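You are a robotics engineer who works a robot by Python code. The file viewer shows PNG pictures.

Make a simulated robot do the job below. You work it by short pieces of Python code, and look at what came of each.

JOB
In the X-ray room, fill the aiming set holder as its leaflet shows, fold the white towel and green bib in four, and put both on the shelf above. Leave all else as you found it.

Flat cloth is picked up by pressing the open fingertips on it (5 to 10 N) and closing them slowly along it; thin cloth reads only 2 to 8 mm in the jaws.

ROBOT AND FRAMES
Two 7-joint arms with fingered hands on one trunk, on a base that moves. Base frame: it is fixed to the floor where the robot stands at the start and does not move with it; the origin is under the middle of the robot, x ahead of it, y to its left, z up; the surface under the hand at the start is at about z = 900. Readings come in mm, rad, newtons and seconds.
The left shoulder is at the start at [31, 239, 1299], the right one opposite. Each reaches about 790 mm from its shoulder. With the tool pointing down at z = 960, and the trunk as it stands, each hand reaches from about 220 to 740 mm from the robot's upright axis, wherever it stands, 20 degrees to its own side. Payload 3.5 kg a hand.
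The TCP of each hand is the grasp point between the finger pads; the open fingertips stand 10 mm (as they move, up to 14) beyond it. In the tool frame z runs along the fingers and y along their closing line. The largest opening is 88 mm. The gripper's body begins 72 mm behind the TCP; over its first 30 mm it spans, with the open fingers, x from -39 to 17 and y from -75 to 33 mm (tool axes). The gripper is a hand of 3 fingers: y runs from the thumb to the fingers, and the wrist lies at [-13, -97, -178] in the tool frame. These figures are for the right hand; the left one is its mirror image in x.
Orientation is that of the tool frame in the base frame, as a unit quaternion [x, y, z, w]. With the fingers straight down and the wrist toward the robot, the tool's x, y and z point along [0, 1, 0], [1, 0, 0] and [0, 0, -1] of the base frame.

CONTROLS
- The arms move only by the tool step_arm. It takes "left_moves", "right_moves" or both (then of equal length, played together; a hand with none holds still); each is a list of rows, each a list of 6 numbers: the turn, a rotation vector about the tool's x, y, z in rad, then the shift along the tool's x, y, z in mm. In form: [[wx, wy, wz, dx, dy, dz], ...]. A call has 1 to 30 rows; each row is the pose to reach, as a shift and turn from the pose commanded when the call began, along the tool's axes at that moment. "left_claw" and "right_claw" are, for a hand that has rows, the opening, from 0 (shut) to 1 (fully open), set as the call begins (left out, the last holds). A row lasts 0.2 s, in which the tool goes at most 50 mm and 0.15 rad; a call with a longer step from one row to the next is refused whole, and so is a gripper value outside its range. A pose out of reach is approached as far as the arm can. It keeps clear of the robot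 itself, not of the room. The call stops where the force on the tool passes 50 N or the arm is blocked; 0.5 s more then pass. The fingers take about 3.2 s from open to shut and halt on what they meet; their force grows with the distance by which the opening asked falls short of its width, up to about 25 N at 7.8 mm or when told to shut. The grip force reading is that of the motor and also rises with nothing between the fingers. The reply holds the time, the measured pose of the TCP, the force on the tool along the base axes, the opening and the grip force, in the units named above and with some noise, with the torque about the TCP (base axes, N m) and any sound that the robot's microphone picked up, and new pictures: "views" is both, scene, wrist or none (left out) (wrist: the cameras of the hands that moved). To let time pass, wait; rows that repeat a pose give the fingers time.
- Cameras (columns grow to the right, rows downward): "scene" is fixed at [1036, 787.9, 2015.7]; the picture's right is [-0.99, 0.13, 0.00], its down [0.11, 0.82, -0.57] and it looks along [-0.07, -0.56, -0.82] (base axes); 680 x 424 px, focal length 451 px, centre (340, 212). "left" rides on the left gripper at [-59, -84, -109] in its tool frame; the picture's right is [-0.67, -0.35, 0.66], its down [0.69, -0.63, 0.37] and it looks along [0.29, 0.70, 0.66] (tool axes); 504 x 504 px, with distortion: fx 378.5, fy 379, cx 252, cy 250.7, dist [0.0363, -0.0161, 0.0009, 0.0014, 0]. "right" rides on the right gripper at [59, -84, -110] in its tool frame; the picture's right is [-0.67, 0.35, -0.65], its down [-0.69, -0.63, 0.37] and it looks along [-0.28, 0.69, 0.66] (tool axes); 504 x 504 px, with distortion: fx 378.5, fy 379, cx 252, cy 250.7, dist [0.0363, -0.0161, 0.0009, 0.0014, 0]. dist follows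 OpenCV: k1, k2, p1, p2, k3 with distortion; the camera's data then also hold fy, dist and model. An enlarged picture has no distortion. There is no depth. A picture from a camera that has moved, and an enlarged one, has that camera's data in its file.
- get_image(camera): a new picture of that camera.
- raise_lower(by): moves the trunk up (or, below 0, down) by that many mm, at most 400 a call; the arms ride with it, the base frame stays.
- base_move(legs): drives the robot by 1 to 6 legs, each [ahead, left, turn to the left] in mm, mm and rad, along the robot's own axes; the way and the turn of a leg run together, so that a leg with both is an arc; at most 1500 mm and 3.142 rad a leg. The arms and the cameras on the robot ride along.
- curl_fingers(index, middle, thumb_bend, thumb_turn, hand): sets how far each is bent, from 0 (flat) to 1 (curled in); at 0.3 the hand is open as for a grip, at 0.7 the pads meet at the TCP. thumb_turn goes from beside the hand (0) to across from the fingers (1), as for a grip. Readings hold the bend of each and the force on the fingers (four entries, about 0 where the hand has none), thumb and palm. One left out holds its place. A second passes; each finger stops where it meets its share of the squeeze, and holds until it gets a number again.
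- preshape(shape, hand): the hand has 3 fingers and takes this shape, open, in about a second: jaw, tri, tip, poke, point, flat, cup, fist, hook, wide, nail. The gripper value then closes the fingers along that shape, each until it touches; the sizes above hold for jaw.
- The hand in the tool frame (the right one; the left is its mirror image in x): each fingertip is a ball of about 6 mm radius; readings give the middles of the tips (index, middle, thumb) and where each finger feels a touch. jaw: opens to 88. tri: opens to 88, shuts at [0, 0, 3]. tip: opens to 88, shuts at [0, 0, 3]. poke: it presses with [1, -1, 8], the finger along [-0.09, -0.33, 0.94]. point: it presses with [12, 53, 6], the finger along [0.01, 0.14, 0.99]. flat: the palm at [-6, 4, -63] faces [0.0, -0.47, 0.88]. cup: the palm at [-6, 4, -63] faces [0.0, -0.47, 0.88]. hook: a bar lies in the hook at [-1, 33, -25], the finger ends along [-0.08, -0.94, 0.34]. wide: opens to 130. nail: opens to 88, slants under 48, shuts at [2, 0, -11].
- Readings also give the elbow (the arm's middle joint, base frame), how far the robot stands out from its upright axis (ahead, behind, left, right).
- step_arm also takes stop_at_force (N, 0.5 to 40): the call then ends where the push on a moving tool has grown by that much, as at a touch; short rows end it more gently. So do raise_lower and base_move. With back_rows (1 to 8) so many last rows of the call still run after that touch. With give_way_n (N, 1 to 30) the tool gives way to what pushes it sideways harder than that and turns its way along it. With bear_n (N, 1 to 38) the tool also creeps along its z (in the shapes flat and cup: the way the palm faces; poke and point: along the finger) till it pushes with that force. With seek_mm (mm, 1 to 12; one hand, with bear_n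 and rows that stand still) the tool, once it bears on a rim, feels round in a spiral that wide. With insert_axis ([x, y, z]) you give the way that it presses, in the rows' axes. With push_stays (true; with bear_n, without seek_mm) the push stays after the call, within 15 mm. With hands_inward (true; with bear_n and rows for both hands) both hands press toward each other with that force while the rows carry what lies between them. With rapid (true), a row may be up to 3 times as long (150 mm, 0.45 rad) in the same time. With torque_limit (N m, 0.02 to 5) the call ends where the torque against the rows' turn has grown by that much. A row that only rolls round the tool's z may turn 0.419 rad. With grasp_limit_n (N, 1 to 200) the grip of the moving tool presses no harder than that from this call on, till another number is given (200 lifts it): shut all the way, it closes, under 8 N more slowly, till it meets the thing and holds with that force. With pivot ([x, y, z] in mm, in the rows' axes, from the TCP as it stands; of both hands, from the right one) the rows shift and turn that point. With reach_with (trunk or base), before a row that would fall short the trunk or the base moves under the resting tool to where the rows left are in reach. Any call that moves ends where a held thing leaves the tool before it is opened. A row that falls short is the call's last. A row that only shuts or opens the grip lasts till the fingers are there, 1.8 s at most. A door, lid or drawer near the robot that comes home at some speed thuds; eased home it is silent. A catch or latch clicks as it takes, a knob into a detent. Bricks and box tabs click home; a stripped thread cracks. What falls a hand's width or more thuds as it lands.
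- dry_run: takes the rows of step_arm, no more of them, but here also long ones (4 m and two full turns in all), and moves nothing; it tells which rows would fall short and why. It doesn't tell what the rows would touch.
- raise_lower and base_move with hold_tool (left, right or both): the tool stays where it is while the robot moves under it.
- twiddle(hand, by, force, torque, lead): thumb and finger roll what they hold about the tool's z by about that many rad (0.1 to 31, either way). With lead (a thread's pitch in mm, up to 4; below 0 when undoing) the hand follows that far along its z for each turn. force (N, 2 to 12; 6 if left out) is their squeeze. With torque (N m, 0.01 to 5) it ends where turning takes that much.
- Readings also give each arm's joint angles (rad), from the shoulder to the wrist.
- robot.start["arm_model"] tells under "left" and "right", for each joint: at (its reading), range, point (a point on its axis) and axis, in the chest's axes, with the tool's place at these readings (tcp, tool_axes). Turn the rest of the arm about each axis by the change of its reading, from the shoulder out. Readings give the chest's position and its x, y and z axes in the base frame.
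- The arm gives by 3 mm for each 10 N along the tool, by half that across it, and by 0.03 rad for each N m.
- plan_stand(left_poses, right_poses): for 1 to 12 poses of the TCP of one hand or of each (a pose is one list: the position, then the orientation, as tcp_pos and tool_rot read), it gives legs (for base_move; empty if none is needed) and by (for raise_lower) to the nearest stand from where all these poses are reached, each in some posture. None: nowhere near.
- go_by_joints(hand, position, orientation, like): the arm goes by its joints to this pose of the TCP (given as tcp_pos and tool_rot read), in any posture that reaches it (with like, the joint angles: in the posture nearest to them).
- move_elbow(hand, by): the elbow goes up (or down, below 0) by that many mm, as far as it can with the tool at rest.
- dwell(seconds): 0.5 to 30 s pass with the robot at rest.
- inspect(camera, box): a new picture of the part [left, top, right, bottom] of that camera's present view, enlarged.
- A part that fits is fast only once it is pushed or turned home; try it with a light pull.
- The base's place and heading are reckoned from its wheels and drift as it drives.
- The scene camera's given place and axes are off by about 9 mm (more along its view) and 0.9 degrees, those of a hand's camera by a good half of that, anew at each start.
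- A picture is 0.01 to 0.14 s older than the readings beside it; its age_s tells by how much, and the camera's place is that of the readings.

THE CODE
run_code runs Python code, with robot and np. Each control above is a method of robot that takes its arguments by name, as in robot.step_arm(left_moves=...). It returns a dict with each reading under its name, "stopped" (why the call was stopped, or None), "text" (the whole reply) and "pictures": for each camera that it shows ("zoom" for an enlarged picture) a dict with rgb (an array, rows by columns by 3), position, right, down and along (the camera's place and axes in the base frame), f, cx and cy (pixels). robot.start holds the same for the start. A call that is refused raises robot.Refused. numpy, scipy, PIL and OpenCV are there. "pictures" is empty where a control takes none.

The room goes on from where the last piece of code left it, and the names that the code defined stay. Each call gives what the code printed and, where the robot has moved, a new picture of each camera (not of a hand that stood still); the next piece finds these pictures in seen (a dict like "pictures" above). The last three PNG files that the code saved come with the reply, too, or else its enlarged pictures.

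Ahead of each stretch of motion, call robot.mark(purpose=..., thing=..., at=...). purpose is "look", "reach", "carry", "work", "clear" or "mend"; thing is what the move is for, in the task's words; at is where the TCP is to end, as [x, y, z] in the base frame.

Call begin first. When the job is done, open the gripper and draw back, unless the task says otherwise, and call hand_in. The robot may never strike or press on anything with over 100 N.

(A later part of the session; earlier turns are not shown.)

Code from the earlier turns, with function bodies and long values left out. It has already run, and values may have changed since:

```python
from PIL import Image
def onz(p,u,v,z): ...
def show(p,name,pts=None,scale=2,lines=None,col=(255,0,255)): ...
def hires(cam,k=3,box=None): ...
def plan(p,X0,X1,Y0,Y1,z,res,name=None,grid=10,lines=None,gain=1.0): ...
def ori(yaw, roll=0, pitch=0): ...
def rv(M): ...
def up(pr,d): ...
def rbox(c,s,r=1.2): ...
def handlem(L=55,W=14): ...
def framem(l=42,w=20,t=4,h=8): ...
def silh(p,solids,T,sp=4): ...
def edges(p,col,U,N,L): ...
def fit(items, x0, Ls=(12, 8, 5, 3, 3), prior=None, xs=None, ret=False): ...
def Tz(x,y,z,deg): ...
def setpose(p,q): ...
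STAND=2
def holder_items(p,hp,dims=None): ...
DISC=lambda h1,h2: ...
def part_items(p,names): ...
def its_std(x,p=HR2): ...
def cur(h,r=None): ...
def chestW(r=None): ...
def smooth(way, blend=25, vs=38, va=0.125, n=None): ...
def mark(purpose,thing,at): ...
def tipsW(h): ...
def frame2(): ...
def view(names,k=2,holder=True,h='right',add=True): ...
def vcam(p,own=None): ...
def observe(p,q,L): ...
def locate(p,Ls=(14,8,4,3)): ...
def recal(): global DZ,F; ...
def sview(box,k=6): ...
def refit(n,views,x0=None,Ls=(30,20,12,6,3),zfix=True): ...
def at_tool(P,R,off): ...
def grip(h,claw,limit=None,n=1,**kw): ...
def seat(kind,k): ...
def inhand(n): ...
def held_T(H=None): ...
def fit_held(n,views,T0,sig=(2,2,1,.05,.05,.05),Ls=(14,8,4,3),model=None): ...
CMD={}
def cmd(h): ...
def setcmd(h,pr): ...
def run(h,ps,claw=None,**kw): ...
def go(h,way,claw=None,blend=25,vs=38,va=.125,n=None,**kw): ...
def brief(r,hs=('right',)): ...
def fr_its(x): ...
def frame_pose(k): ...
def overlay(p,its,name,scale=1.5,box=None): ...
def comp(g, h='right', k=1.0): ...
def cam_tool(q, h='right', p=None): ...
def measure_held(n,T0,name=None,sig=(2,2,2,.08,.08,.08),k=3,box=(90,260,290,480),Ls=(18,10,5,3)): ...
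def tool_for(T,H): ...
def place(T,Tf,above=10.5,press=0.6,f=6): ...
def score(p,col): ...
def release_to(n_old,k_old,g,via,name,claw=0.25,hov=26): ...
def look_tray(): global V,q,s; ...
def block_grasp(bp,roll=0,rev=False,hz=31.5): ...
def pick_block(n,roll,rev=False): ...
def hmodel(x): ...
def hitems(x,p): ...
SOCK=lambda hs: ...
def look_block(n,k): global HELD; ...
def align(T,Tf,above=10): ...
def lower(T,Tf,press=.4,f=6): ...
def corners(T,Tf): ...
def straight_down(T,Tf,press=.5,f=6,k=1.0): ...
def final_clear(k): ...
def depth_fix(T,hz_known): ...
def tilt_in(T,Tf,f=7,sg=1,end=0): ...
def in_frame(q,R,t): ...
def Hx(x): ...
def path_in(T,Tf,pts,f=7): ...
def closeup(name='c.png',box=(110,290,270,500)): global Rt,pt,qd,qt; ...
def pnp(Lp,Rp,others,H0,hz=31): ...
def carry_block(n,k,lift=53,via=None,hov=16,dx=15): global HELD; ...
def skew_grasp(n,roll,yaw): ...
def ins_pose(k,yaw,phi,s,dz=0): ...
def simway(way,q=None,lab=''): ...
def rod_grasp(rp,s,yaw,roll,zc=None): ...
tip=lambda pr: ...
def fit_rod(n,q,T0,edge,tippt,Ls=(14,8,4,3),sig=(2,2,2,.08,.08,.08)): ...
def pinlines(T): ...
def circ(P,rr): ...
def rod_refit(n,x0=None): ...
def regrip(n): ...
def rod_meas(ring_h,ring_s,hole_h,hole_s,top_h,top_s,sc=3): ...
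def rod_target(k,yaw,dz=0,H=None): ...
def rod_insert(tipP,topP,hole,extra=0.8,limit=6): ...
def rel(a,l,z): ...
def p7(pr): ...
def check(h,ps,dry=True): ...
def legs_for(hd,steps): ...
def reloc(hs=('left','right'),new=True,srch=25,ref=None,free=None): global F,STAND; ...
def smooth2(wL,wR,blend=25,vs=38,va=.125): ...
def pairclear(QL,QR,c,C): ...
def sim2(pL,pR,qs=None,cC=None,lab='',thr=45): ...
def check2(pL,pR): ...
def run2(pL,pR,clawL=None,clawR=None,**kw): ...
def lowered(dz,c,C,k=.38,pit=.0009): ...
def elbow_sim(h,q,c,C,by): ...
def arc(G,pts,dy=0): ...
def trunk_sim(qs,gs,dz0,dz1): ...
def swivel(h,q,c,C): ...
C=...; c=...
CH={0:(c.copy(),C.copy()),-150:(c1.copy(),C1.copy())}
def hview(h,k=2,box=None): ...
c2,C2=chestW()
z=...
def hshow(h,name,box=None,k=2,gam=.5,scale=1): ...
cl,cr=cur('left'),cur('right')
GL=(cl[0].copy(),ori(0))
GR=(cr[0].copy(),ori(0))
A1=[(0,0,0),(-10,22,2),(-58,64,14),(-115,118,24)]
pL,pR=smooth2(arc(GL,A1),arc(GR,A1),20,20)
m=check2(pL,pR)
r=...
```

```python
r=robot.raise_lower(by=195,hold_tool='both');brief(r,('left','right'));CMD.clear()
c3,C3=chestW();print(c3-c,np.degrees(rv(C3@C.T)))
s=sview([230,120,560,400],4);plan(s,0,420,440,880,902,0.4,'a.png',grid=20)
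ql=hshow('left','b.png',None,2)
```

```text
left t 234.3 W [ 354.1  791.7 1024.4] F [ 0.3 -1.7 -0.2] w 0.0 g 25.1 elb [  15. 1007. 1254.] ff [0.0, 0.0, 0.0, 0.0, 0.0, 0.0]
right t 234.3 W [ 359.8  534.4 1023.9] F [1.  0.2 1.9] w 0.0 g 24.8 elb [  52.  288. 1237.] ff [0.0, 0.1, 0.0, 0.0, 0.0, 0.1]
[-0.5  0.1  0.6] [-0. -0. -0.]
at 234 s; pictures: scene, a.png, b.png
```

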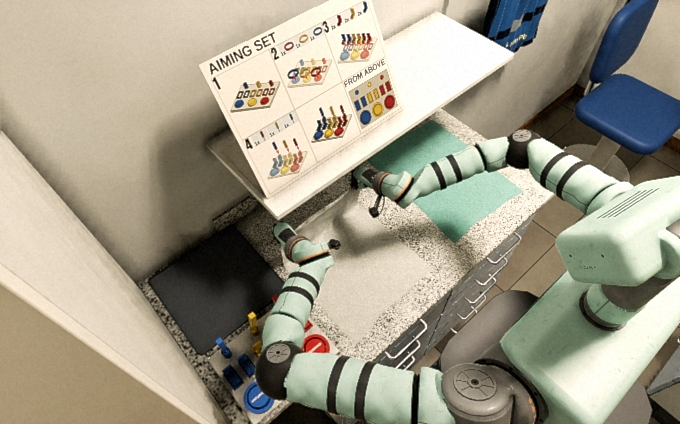

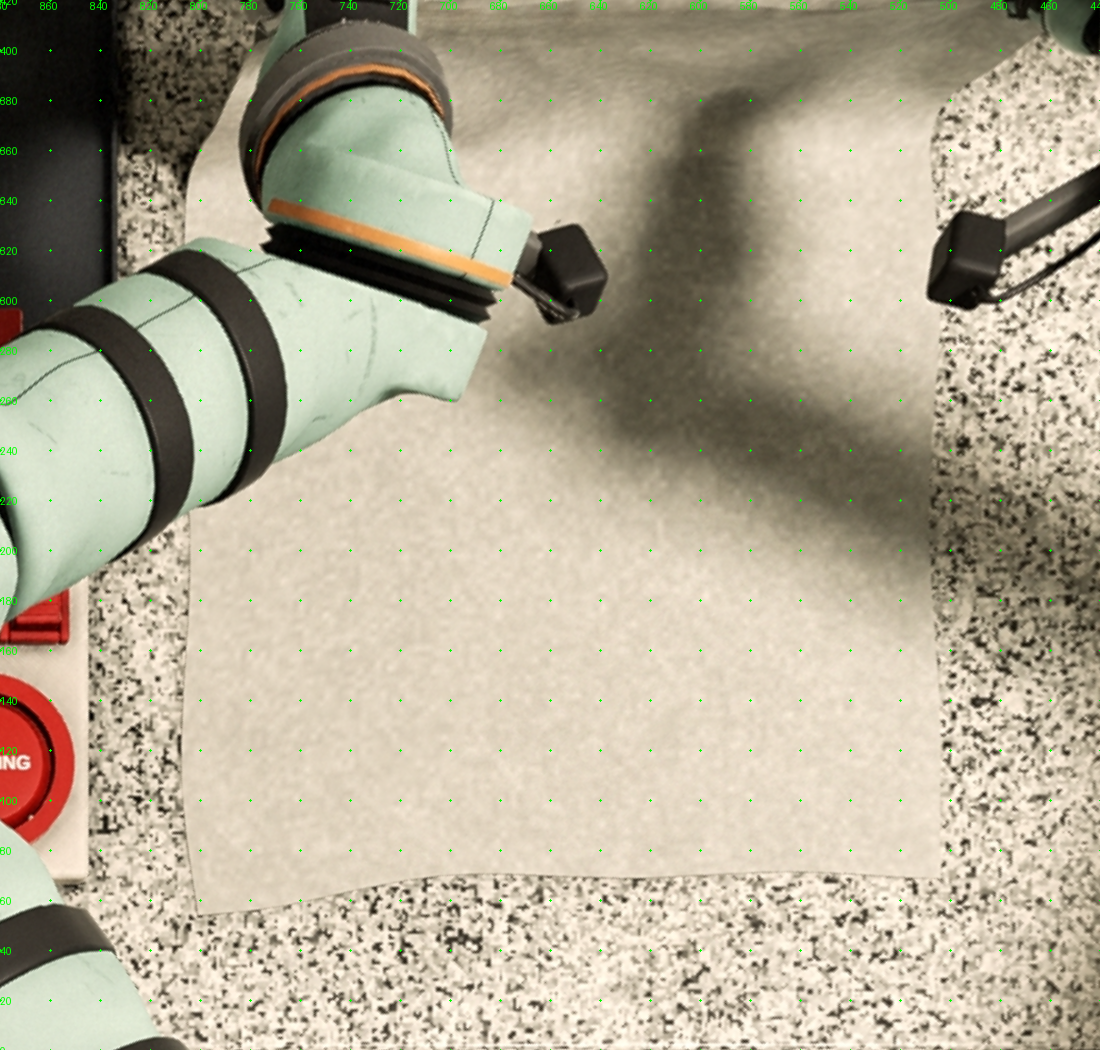

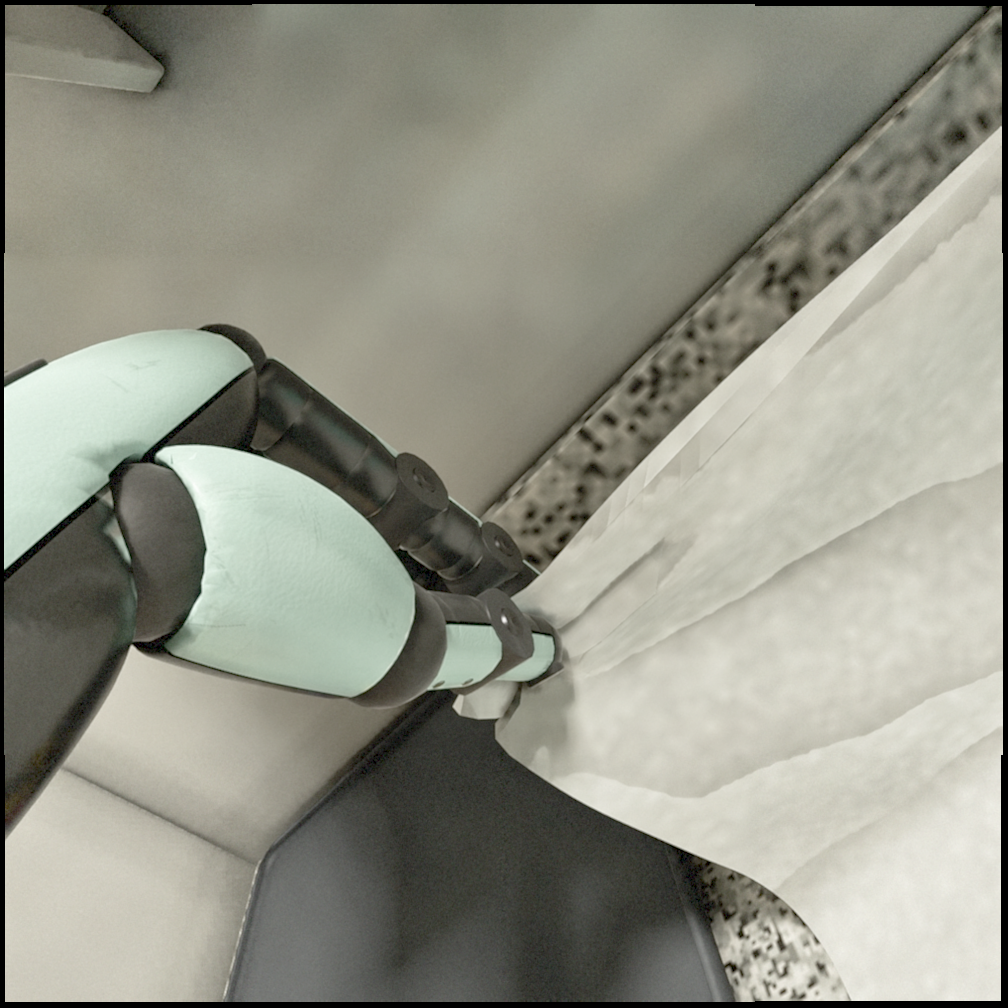

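```python
cl,cr=cur('left'),cur('right')
EL=(np.array([101,781.5,923.]),ori(0,0,38));ER=(np.array([111,523.5,923.]),ori(0,0,38))
def lay(c0,E,pts):
    return [c0]+[(np.array([E[0][0]+dx,c0[0][1]+(E[0][1]-c0[0][1])*f,z_]),ori(0,0,pt)) for dx,z_,pt,f in pts]+[E]
pts=[(185,1072,32,.4),(35,942,38,1)]
pL,pR=smooth2(lay(cl,EL,pts),lay(cr,ER,pts),35,24)
m=check2(pL,pR);print(len(pL));print(np.array([p_[0] for p_ in pL]).round().T)
if m>12:
    mark('work','white towel',ER[0])
    r=run2(pL,pR)
    s=sview([230,120,560,400],4);plan(s,0,420,440,880,904,0.4,'a.png',grid=20)
```

```text
left err 0.2 {'cupboard': (36, 15, 6), 'counter': (24, 9, 14)} margins [1.7  1.33 0.99 0.41 2.38 1.1  0.54] elbow [-103. 1053. 1128.]
 right err 0.2 {'counter': (24, 9, 14)} margins [1.7  0.98 0.9  0.57 2.29 0.83 0.47] elbow [ -49.  240. 1096.]
 pair 82
dry: ['every row is in reach']
15
[[ 348.  329.  310.  289.  267.  250.  232.  215.  198.  181.  163.  146.  128.  108.  101.]
 [ 791.  790.  789.  788.  787.  786.  785.  785.  784.  783.  783.  782.  782.  782.  782.]
 [1029. 1042. 1055. 1061. 1055. 1040. 1026. 1011.  996.  981.  966.  951.  938.  927.  923.]]
left t 237.9 W [101.2 780.6 923.7] F [ 0.9 -1.1 -0.2] w 0.0 g 25.2 elb [-104. 1052. 1127.] ff [0.0, 0.0, 0.0, 0.1, 0.0, 0.1]
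right t 237.9 W [111.8 523.5 922.9] F [ 2.2 -0.8  1. ] w 0.0 g 25.5 elb [ -51.  238. 1093.] ff [0.0, 0.0, 0.1, 0.0, 0.0, 0.0]
   left err [ 0.2 -0.9  0.7] [ 0.2 -0.   0.1] q [0.55, 0.93, -1.58, 2.15, -0.24, -1.78, 2.46]
   right err [ 0.8 -0.  -0.1] [ 0.   0.1 -0.1] q [0.71, 0.58, -1.65, 2.0, 0.02, -2.03, 2.51]
at 238 s; pictures: scene, right, left, a.png
```

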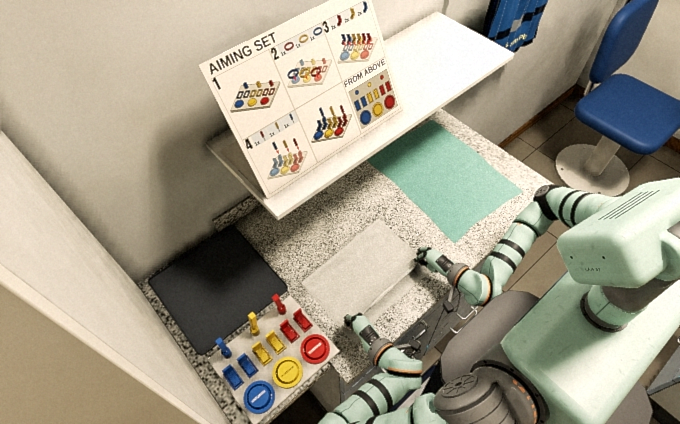

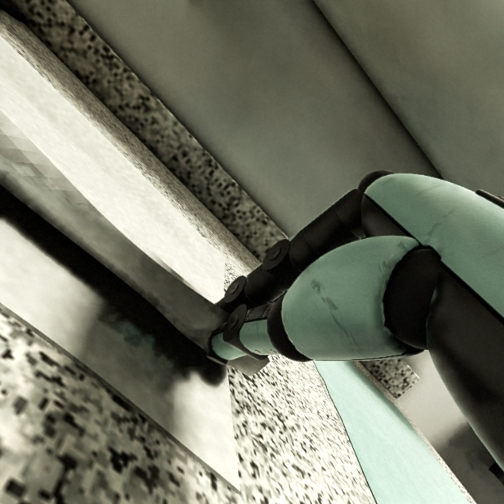

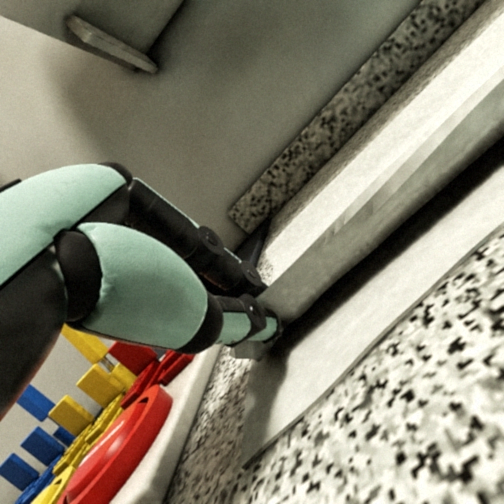

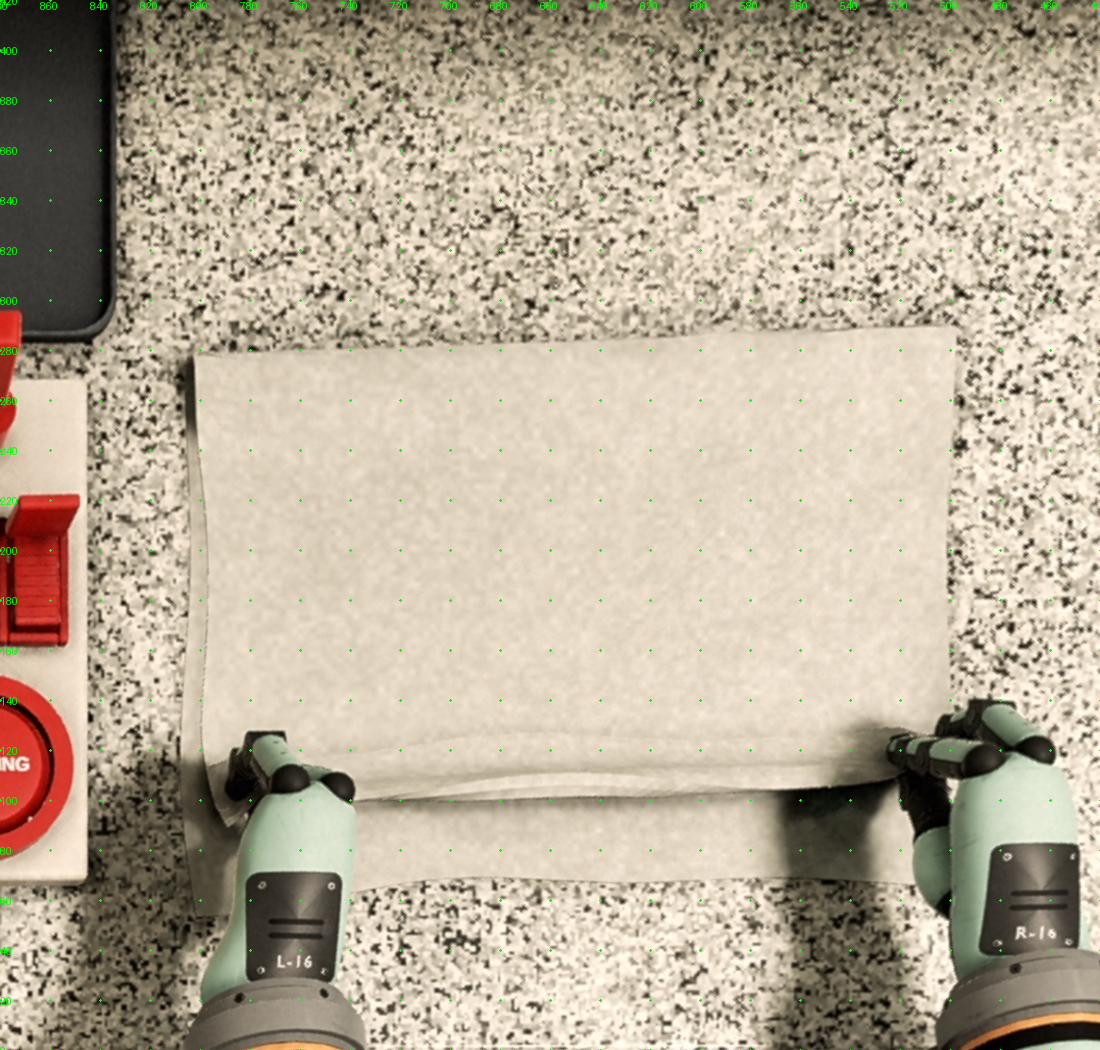

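```python
ql=hshow('left','a.png',[200,60,504,420],3,.8);qr=hshow('right','b.png',[0,60,300,420],3,.8)
s=sview([290,215,440,345],6);show(s,'c.png',scale=1.5)
```

```text
at 238 s; pictures: a.png, b.png, c.png
```

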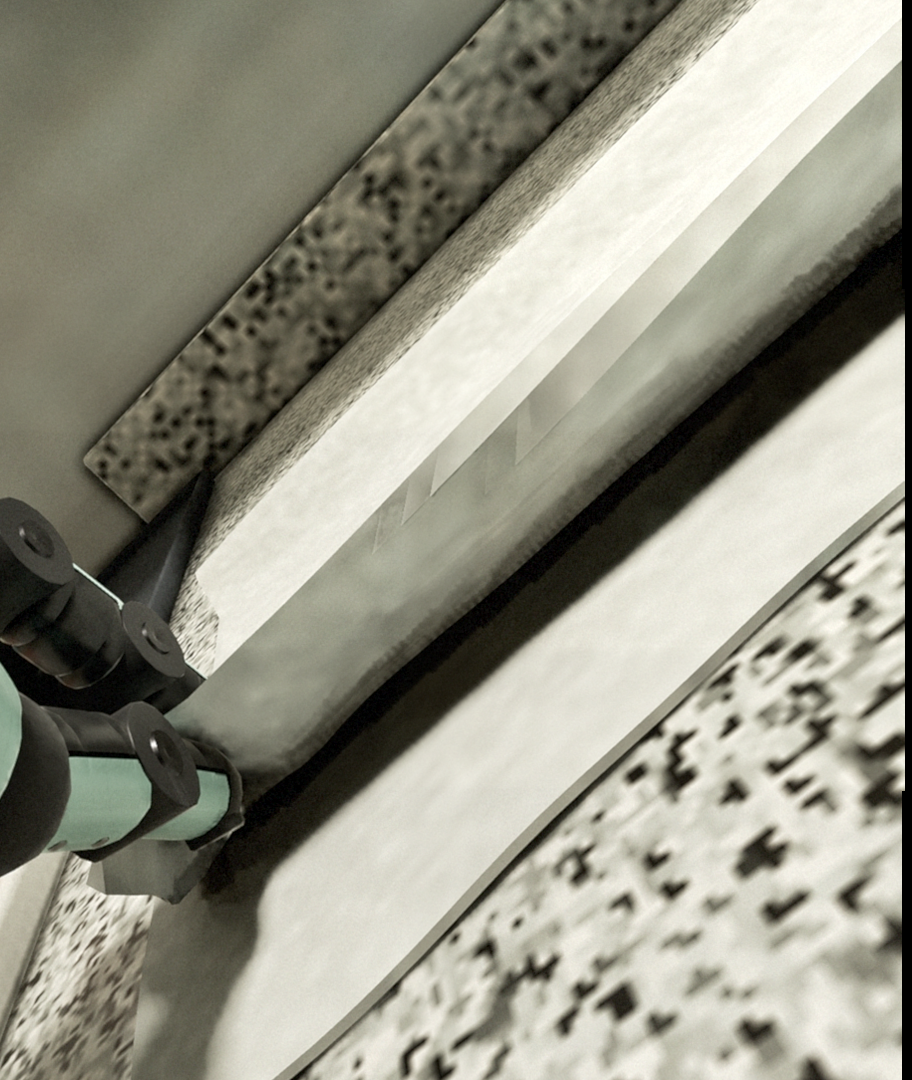

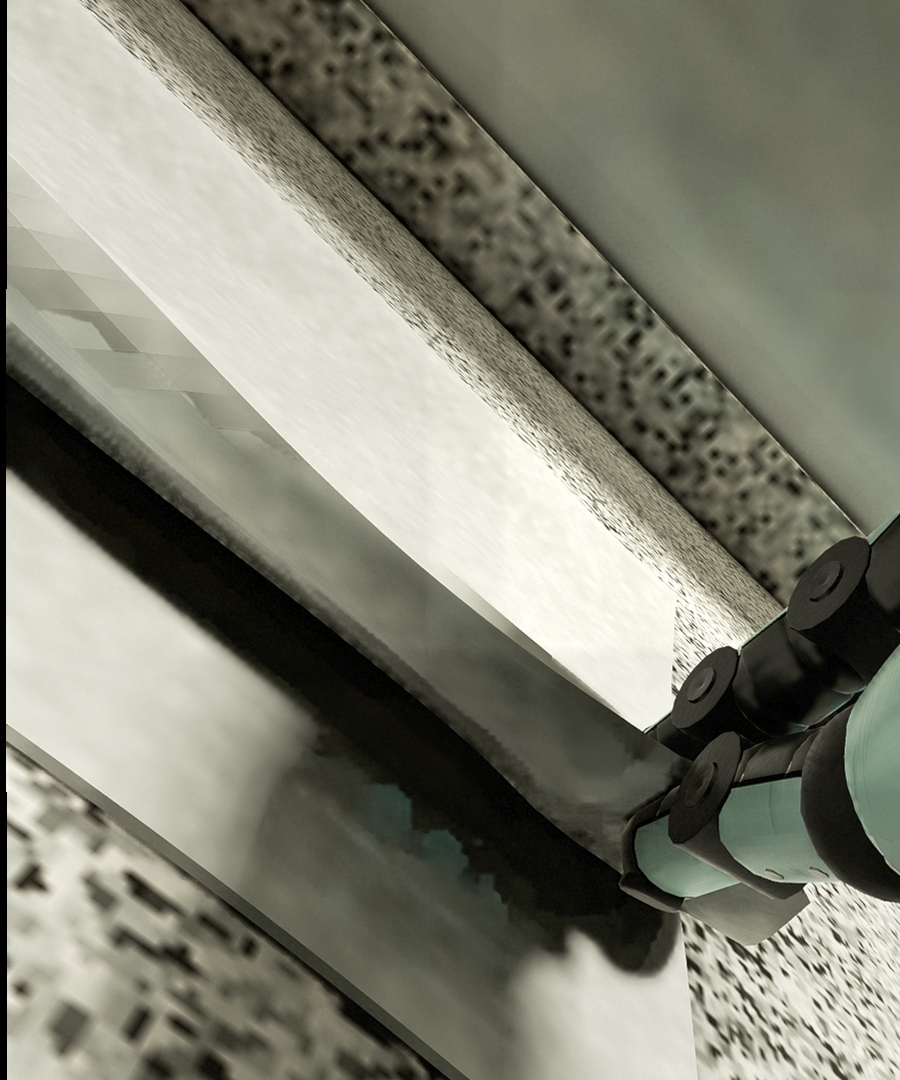

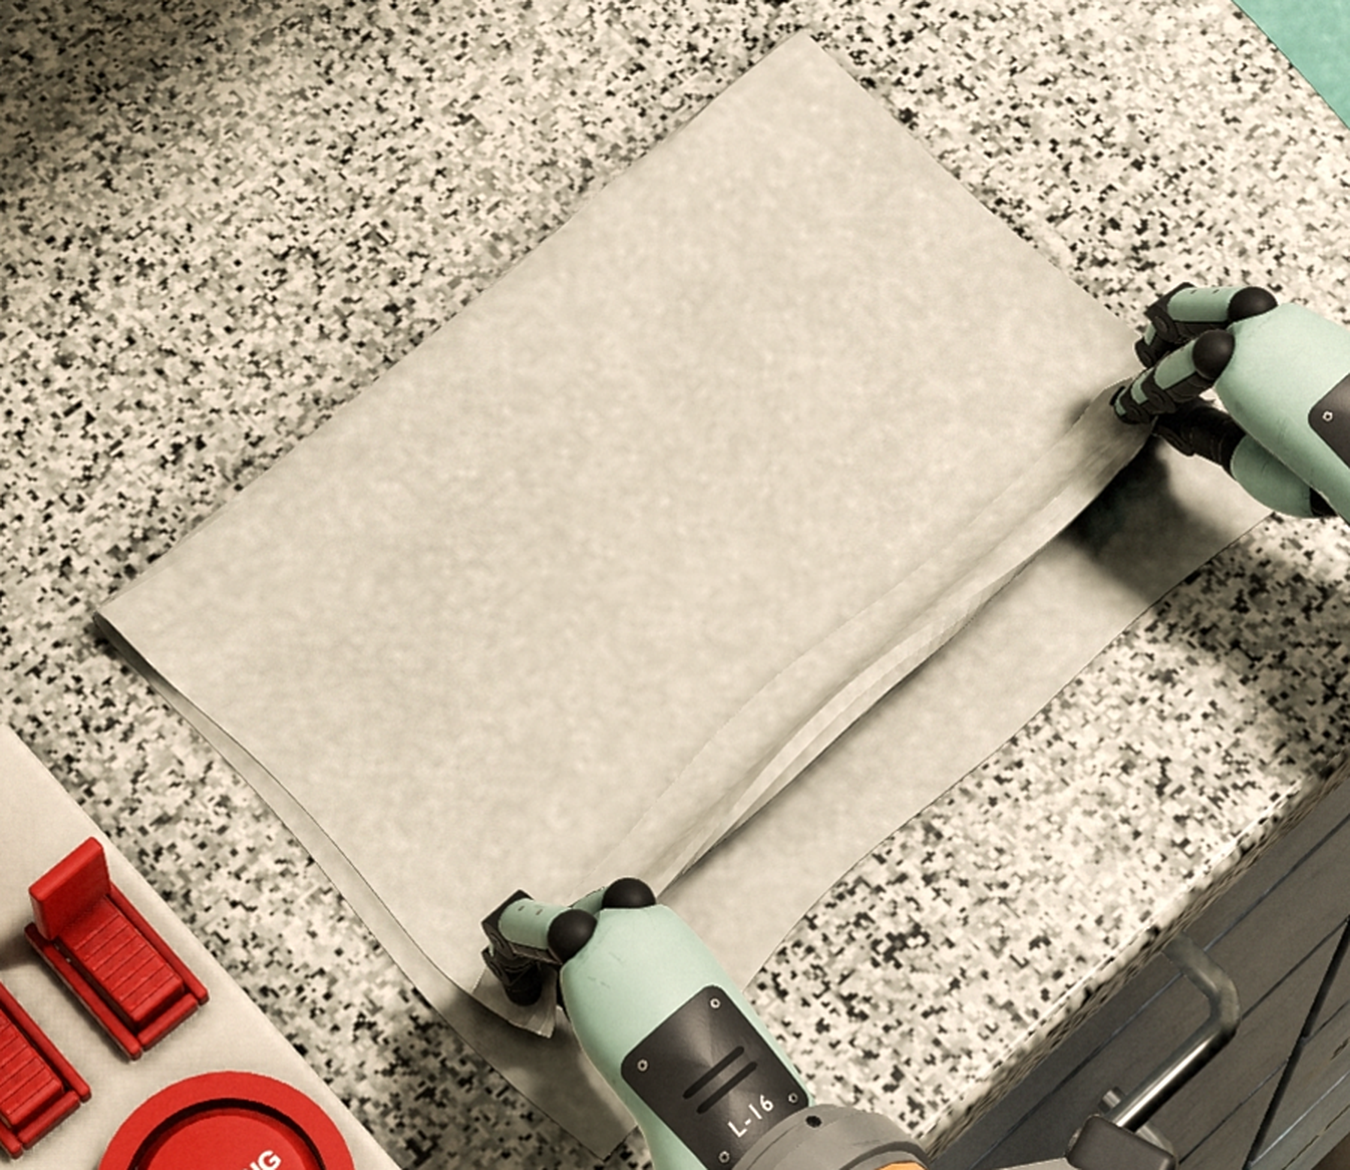

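```python
mark('clear','white towel',ER[0]+[-20,0,30])
cl,cr=cmd('left'),cmd('right')
st=[(0,0),(0,1),(-1,3),(-2,5),(-3,6),(-3,6)]
r=run2([(cl[0]+[a,0,b],cl[1]) for a,b in st],[(cr[0]+[a,0,b],cr[1]) for a,b in st],0.36,0.36)
s=sview([290,215,440,345],6);show(s,'c.png',scale=1.5);plan(s,0,320,460,840,904,0.4,'a.png',grid=20)
```

```text
left t 240.7 W [ 98.4 781.3 929.9] F [ 0.6 -0.2 -0.1] w 32.1 g 0.0 elb [-106. 1055. 1129.] ff [0.1, 0.0, 0.1, 0.0, 0.0, 0.1]
right t 240.7 W [109.  523.7 928.8] F [ 1.7 -2.  -0.4] w 32.1 g 0.1 elb [ -53.  237. 1093.] ff [0.0, 0.1, 0.0, 0.0, 0.0, 0.0]
   left err [ 0.4 -0.2  0.9] [ 0.3 -0.1  0.1] q [0.55, 0.95, -1.57, 2.18, -0.24, -1.79, 2.45]
   right err [ 1.   0.2 -0.2] [-0.1 -0.  -0.3] q [0.7, 0.59, -1.64, 2.02, 0.02, -2.05, 2.5]
at 241 s; pictures: scene, right, left, c.png, a.png
```

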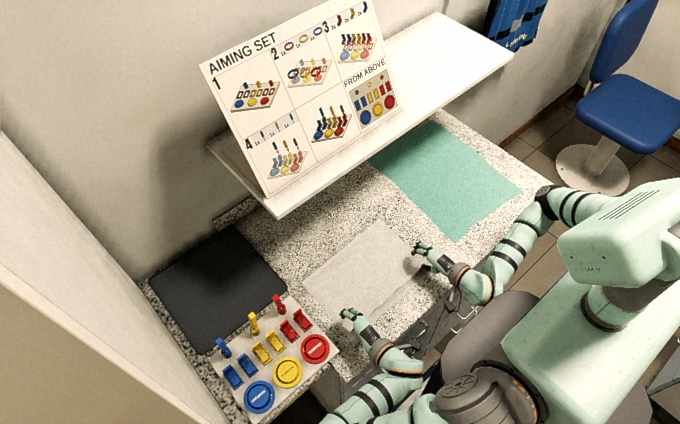

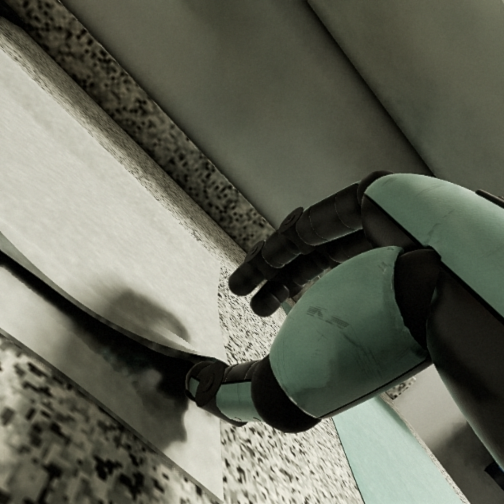

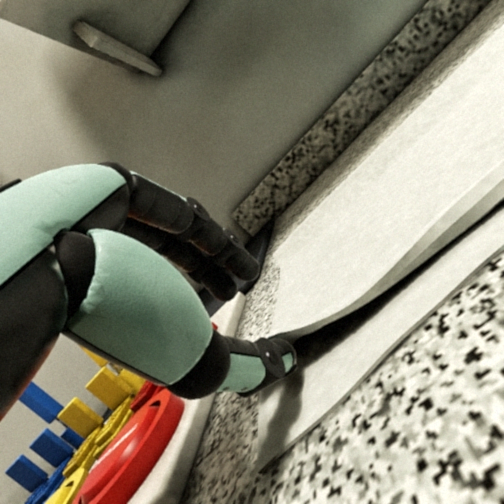

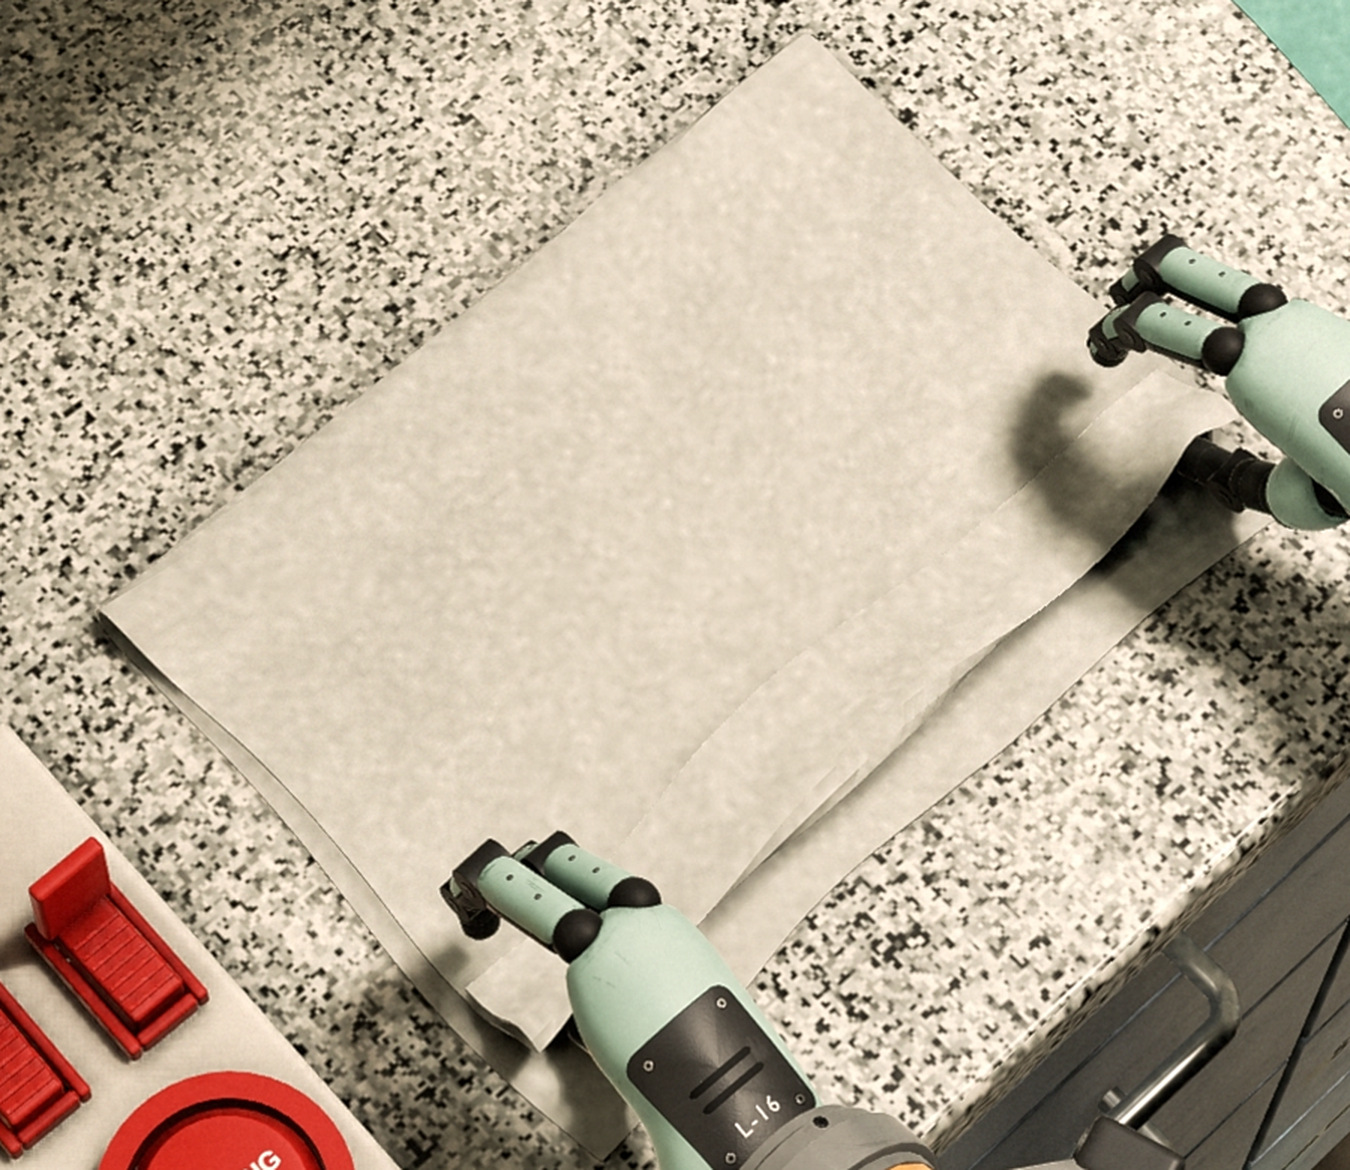

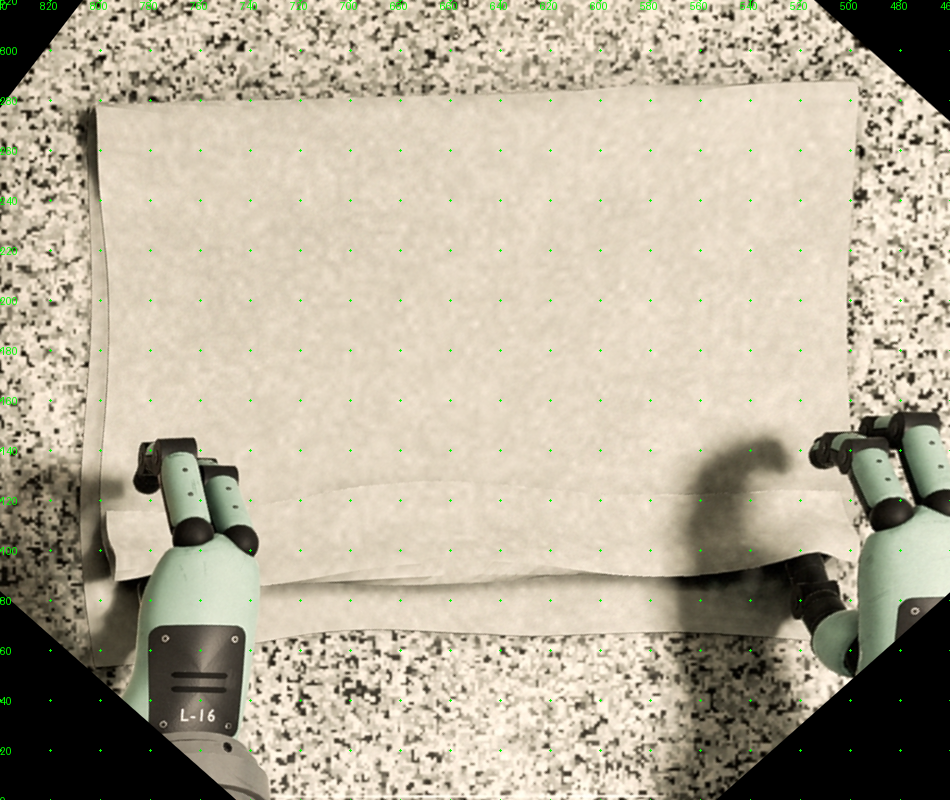

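```python
cl,cr=cmd('left'),cmd('right')
HL=(np.array([122,755,934.]),ori(0));HR=(np.array([127,553,934.]),ori(0))
def wd(c0,H): return [c0,(c0[0]+[-26,0,8],ori(0,0,33)),((c0[0]+H[0])/2+[-14,0,20],ori(0,0,17)),H]
pL,pR=smooth2(wd(cl,HL),wd(cr,HR),10,22,.12);m=check2(pL,pR);print(len(pL))
if m>10:
    mark('mend','white towel',HR[0])
    r=run2(pL,pR,0.16,0.16)
    s=sview([290,215,440,345],6);plan(s,0,320,460,840,904,0.4,'a.png',grid=20)
    ql=hshow('left','b.png',[150,150,504,504],3,.8);qr=hshow('right','c.png',[0,150,350,504],3,.8)
```

```text
left err 0.1 {'counter': (33, 9, 0)} margins [1.69 1.35 0.99 0.23 2.07 1.06 0.56] elbow [ -38. 1039. 1183.]
 right err 0.1 {'counter': (33, 9, 0)} margins [1.83 0.96 0.93 0.4  1.98 0.78 0.51] elbow [ -11.  256. 1128.]
 pair 26
dry: ['every row is in reach']
8
left t 243.4 W [123.2 755.2 933.6] F [ 0.4  0.2 -0.7] w 12.2 g 0.1 elb [ -40. 1038. 1180.] ff [0.2, 0.0, 0.0, 0.0, 0.1, 0.0]
right t 243.4 W [128.1 553.5 934. ] F [0.7 0.3 0.5] w 14.5 g 0.1 elb [  -9.  255. 1131.] ff [0.0, 0.0, 0.1, 0.1, 0.0, 0.0]
   left err [ 1.2  0.2 -0.4] [ 0.3 -0.1  0. ] q [0.83, 0.94, -1.34, 2.17, 0.8, -1.61, 2.04]
   right err [ 1.1  0.5 -0. ] [ 0.3 -0.3 -0.1] q [0.86, 0.56, -1.3, 1.99, 0.88, -1.86, 2.13]
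at 243 s; pictures: scene, right, left, a.png, b.png, c.png
```

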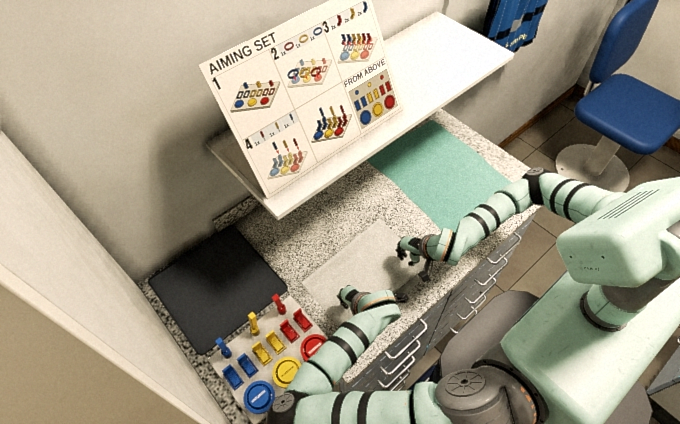

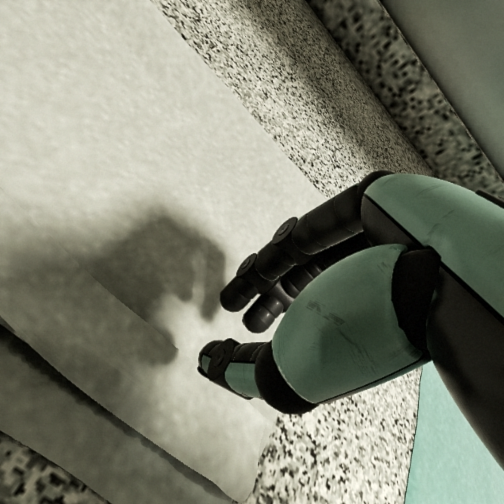

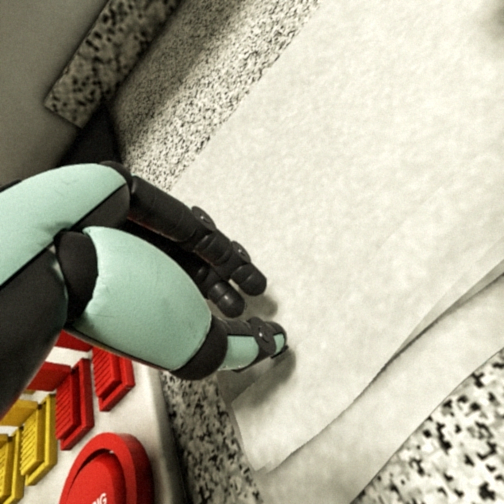

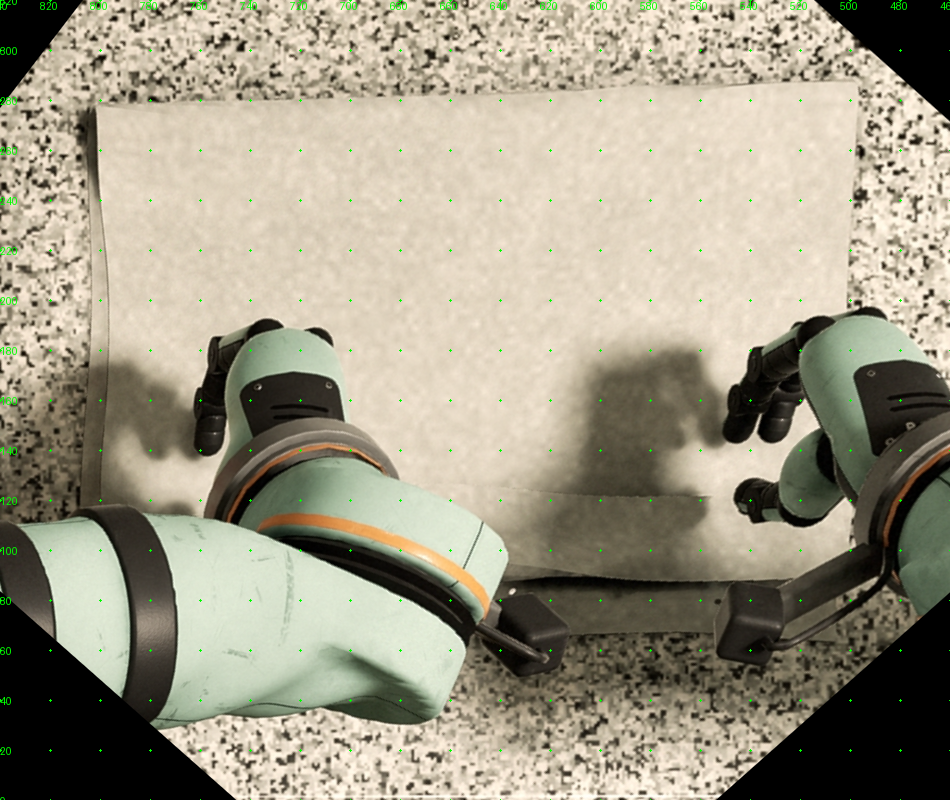

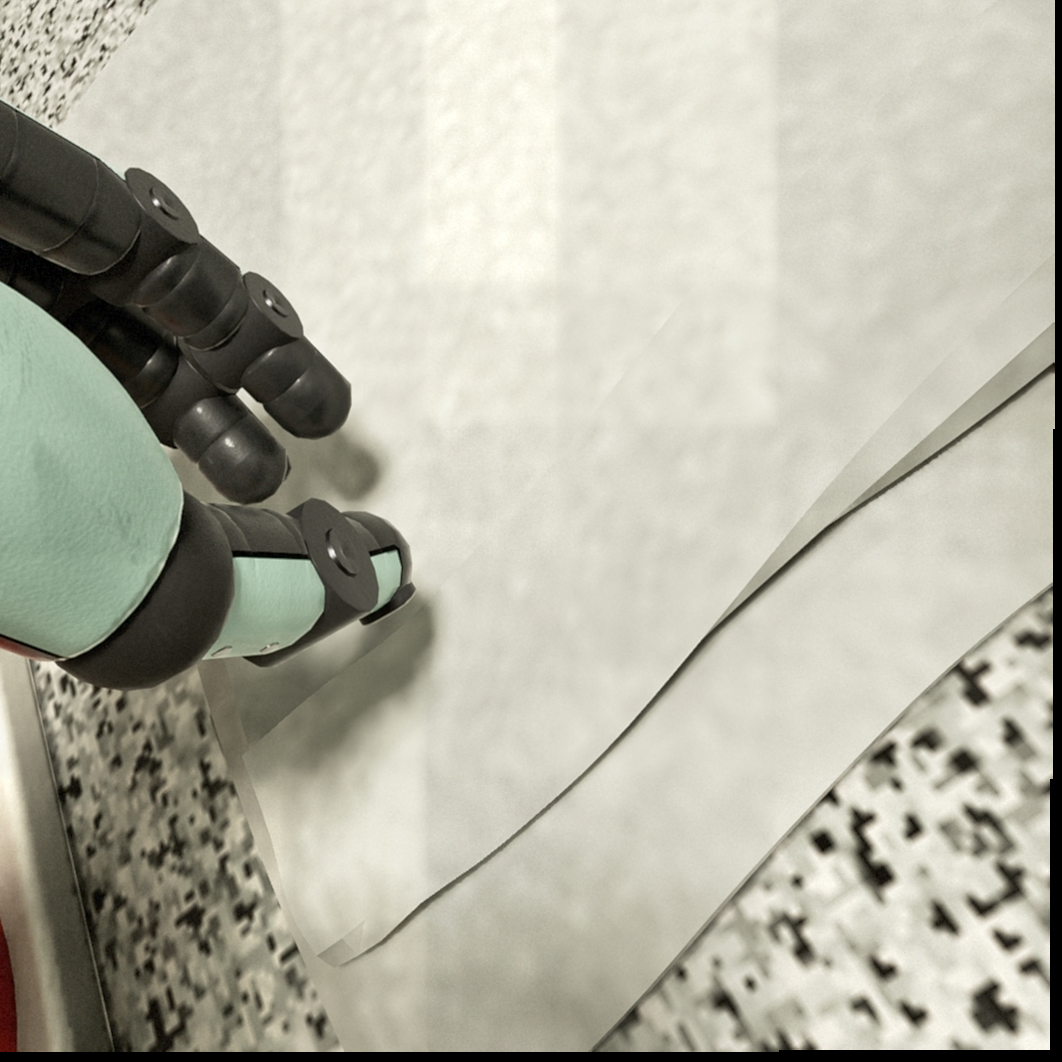

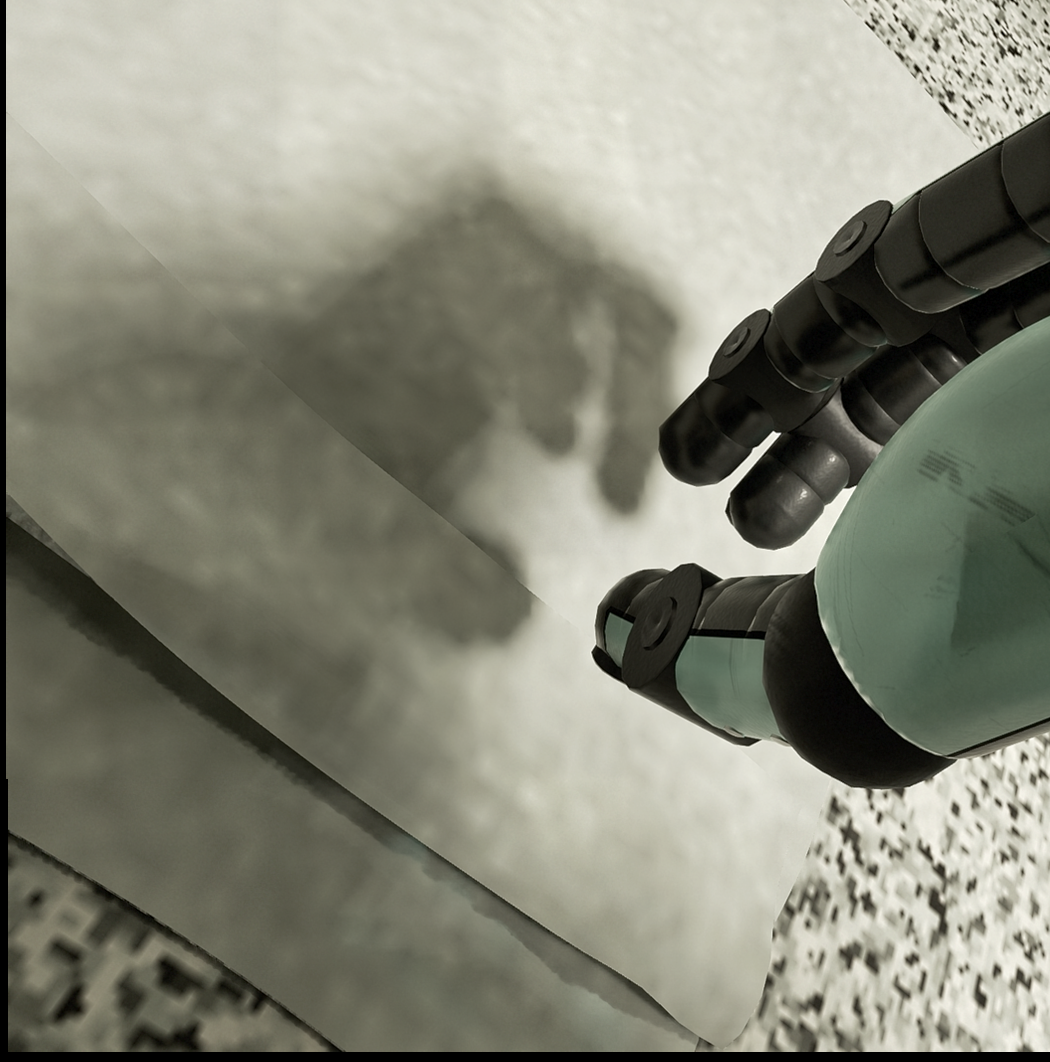

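```python
for q,pts in ((ql,[(245,752),(400,622),(450,573),(600,400),(675,308),(340,962),(600,762),(720,618),(592,1048)]),(qr,[(300,395),(430,510),(530,590),(570,622),(760,765),(100,585),(430,850),(700,1040),(340,1048)])):
    print(np.array([onz(q,u,v,906) for u,v in pts])[:,:2].round(1).tolist())
print(tipsW('left'),tipsW('right'))
```

```text
[[114.6, 801.2], [114.2, 766.5], [114.9, 755.6], [120.1, 722.6], [123.3, 706.5], [81.0, 797.7], [81.3, 750.2], [86.3, 727.2], [57.0, 768.7]]
[[122.2, 599.9], [121.5, 577.3], [121.9, 559.4], [122.1, 551.9], [124.1, 513.7], [90.1, 601.8], [88.2, 553.2], [88.8, 507.3], [67.6, 550.9]]
[[136.1 750.3 930.7]
 [136.2 764.5 930.2]
 [110.1 755.  930. ]] [[141.6 558.7 931.1]
 [141.6 544.7 931.4]
 [114.7 552.8 932.3]]
at 243 s; pictures: none, as the robot has not moved
```

```python
pL,pR=smooth2([cmd('left'),(np.array([119,755,917.]),ori(0))],[cmd('right'),(np.array([126,553,917.]),ori(0))],0,12)
r=run2(pL,pR)
r=robot.step_arm(left_moves=z*3,right_moves=z*3,bear_n=5);brief(r,('left','right'));CMD.clear();print(tipsW('left'),tipsW('right'))
rows=[[0,0,0,0,-min(37,2.7*k),0] for k in range(1,16)]
r=robot.step_arm(left_moves=rows,right_moves=rows,left_claw=1.,right_claw=1.,bear_n=5);brief(r,('left','right'));CMD.clear();print(tipsW('left'),tipsW('right'))
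s=sview([290,215,440,345],6);plan(s,0,320,460,840,904,0.4,'a.png',grid=20)
ql=hshow('left','b.png',[150,150,504,504],3,.8);qr=hshow('right','c.png',[0,150,350,504],3,.8)
```

```text
left t 244.5 W [119.6 755.2 916.6] F [ 0.4 -0.4  0.3] w 12.2 g 0.0 elb [ -44. 1036. 1170.] ff [0.1, 0.0, 0.1, 0.0, 0.0, 0.0]
right t 244.5 W [127.1 553.5 917. ] F [ 0.4 -1.5  1.9] w 14.5 g 0.1 elb [ -13.  256. 1124.] ff [0.0, 0.0, 0.0, 0.1, 0.0, 0.0]
   left err [ 0.6  0.2 -0.4] [ 0.3 -0.1  0. ] q [0.79, 0.92, -1.35, 2.14, 0.74, -1.58, 2.04]
   right err [ 1.1  0.5 -0. ] [ 0.3 -0.3 -0.1] q [0.84, 0.55, -1.32, 1.95, 0.82, -1.81, 2.12]
left t 245.6 W [120.  755.1 912.2] F [-0.3  0.7  1.3] w 12.2 g 0.1 elb [ -45. 1036. 1168.] ff [0.0, 0.0, 0.0, 0.0, 0.0, 0.0]
right t 245.6 W [127.1 553.6 915.2] F [ 0.6 -1.8  1.7] w 14.5 g 0.0 elb [ -14.  257. 1123.] ff [0.0, 0.0, 0.0, 0.1, 0.0, 0.0]
[[132.9 750.2 909.3]
 [133.  764.3 908.8]
 [106.9 754.9 908.6]] [[140.6 558.8 912.3]
 [140.6 544.8 912.6]
 [113.7 552.9 913.5]]
left t 249.1 W [ 83.8 755.1 910.2] F [0.5 0.2 5.3] w 87.7 g 0.0 elb [ -62. 1042. 1155.] ff [0.0, 0.0, 0.0, 0.1, 0.0, 0.0]
right t 249.1 W [ 90.4 553.3 910.1] F [ 1.8 -1.8  5.4] w 81.9 g 0.1 elb [ -30.  253. 1105.] ff [0.0, 0.1, 0.0, 0.0, 0.1, 0.1]
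[[132.6 749.5 909.2]
 [132.2 763.9 907.2]
 [ 33.1 755.5 908.7]] [[139.1 558.2 909. ]
 [140.9 543.6 907.8]
 [ 40.2 553.  908.4]]
at 252 s; pictures: scene, right, left, a.png, b.png, c.png
```

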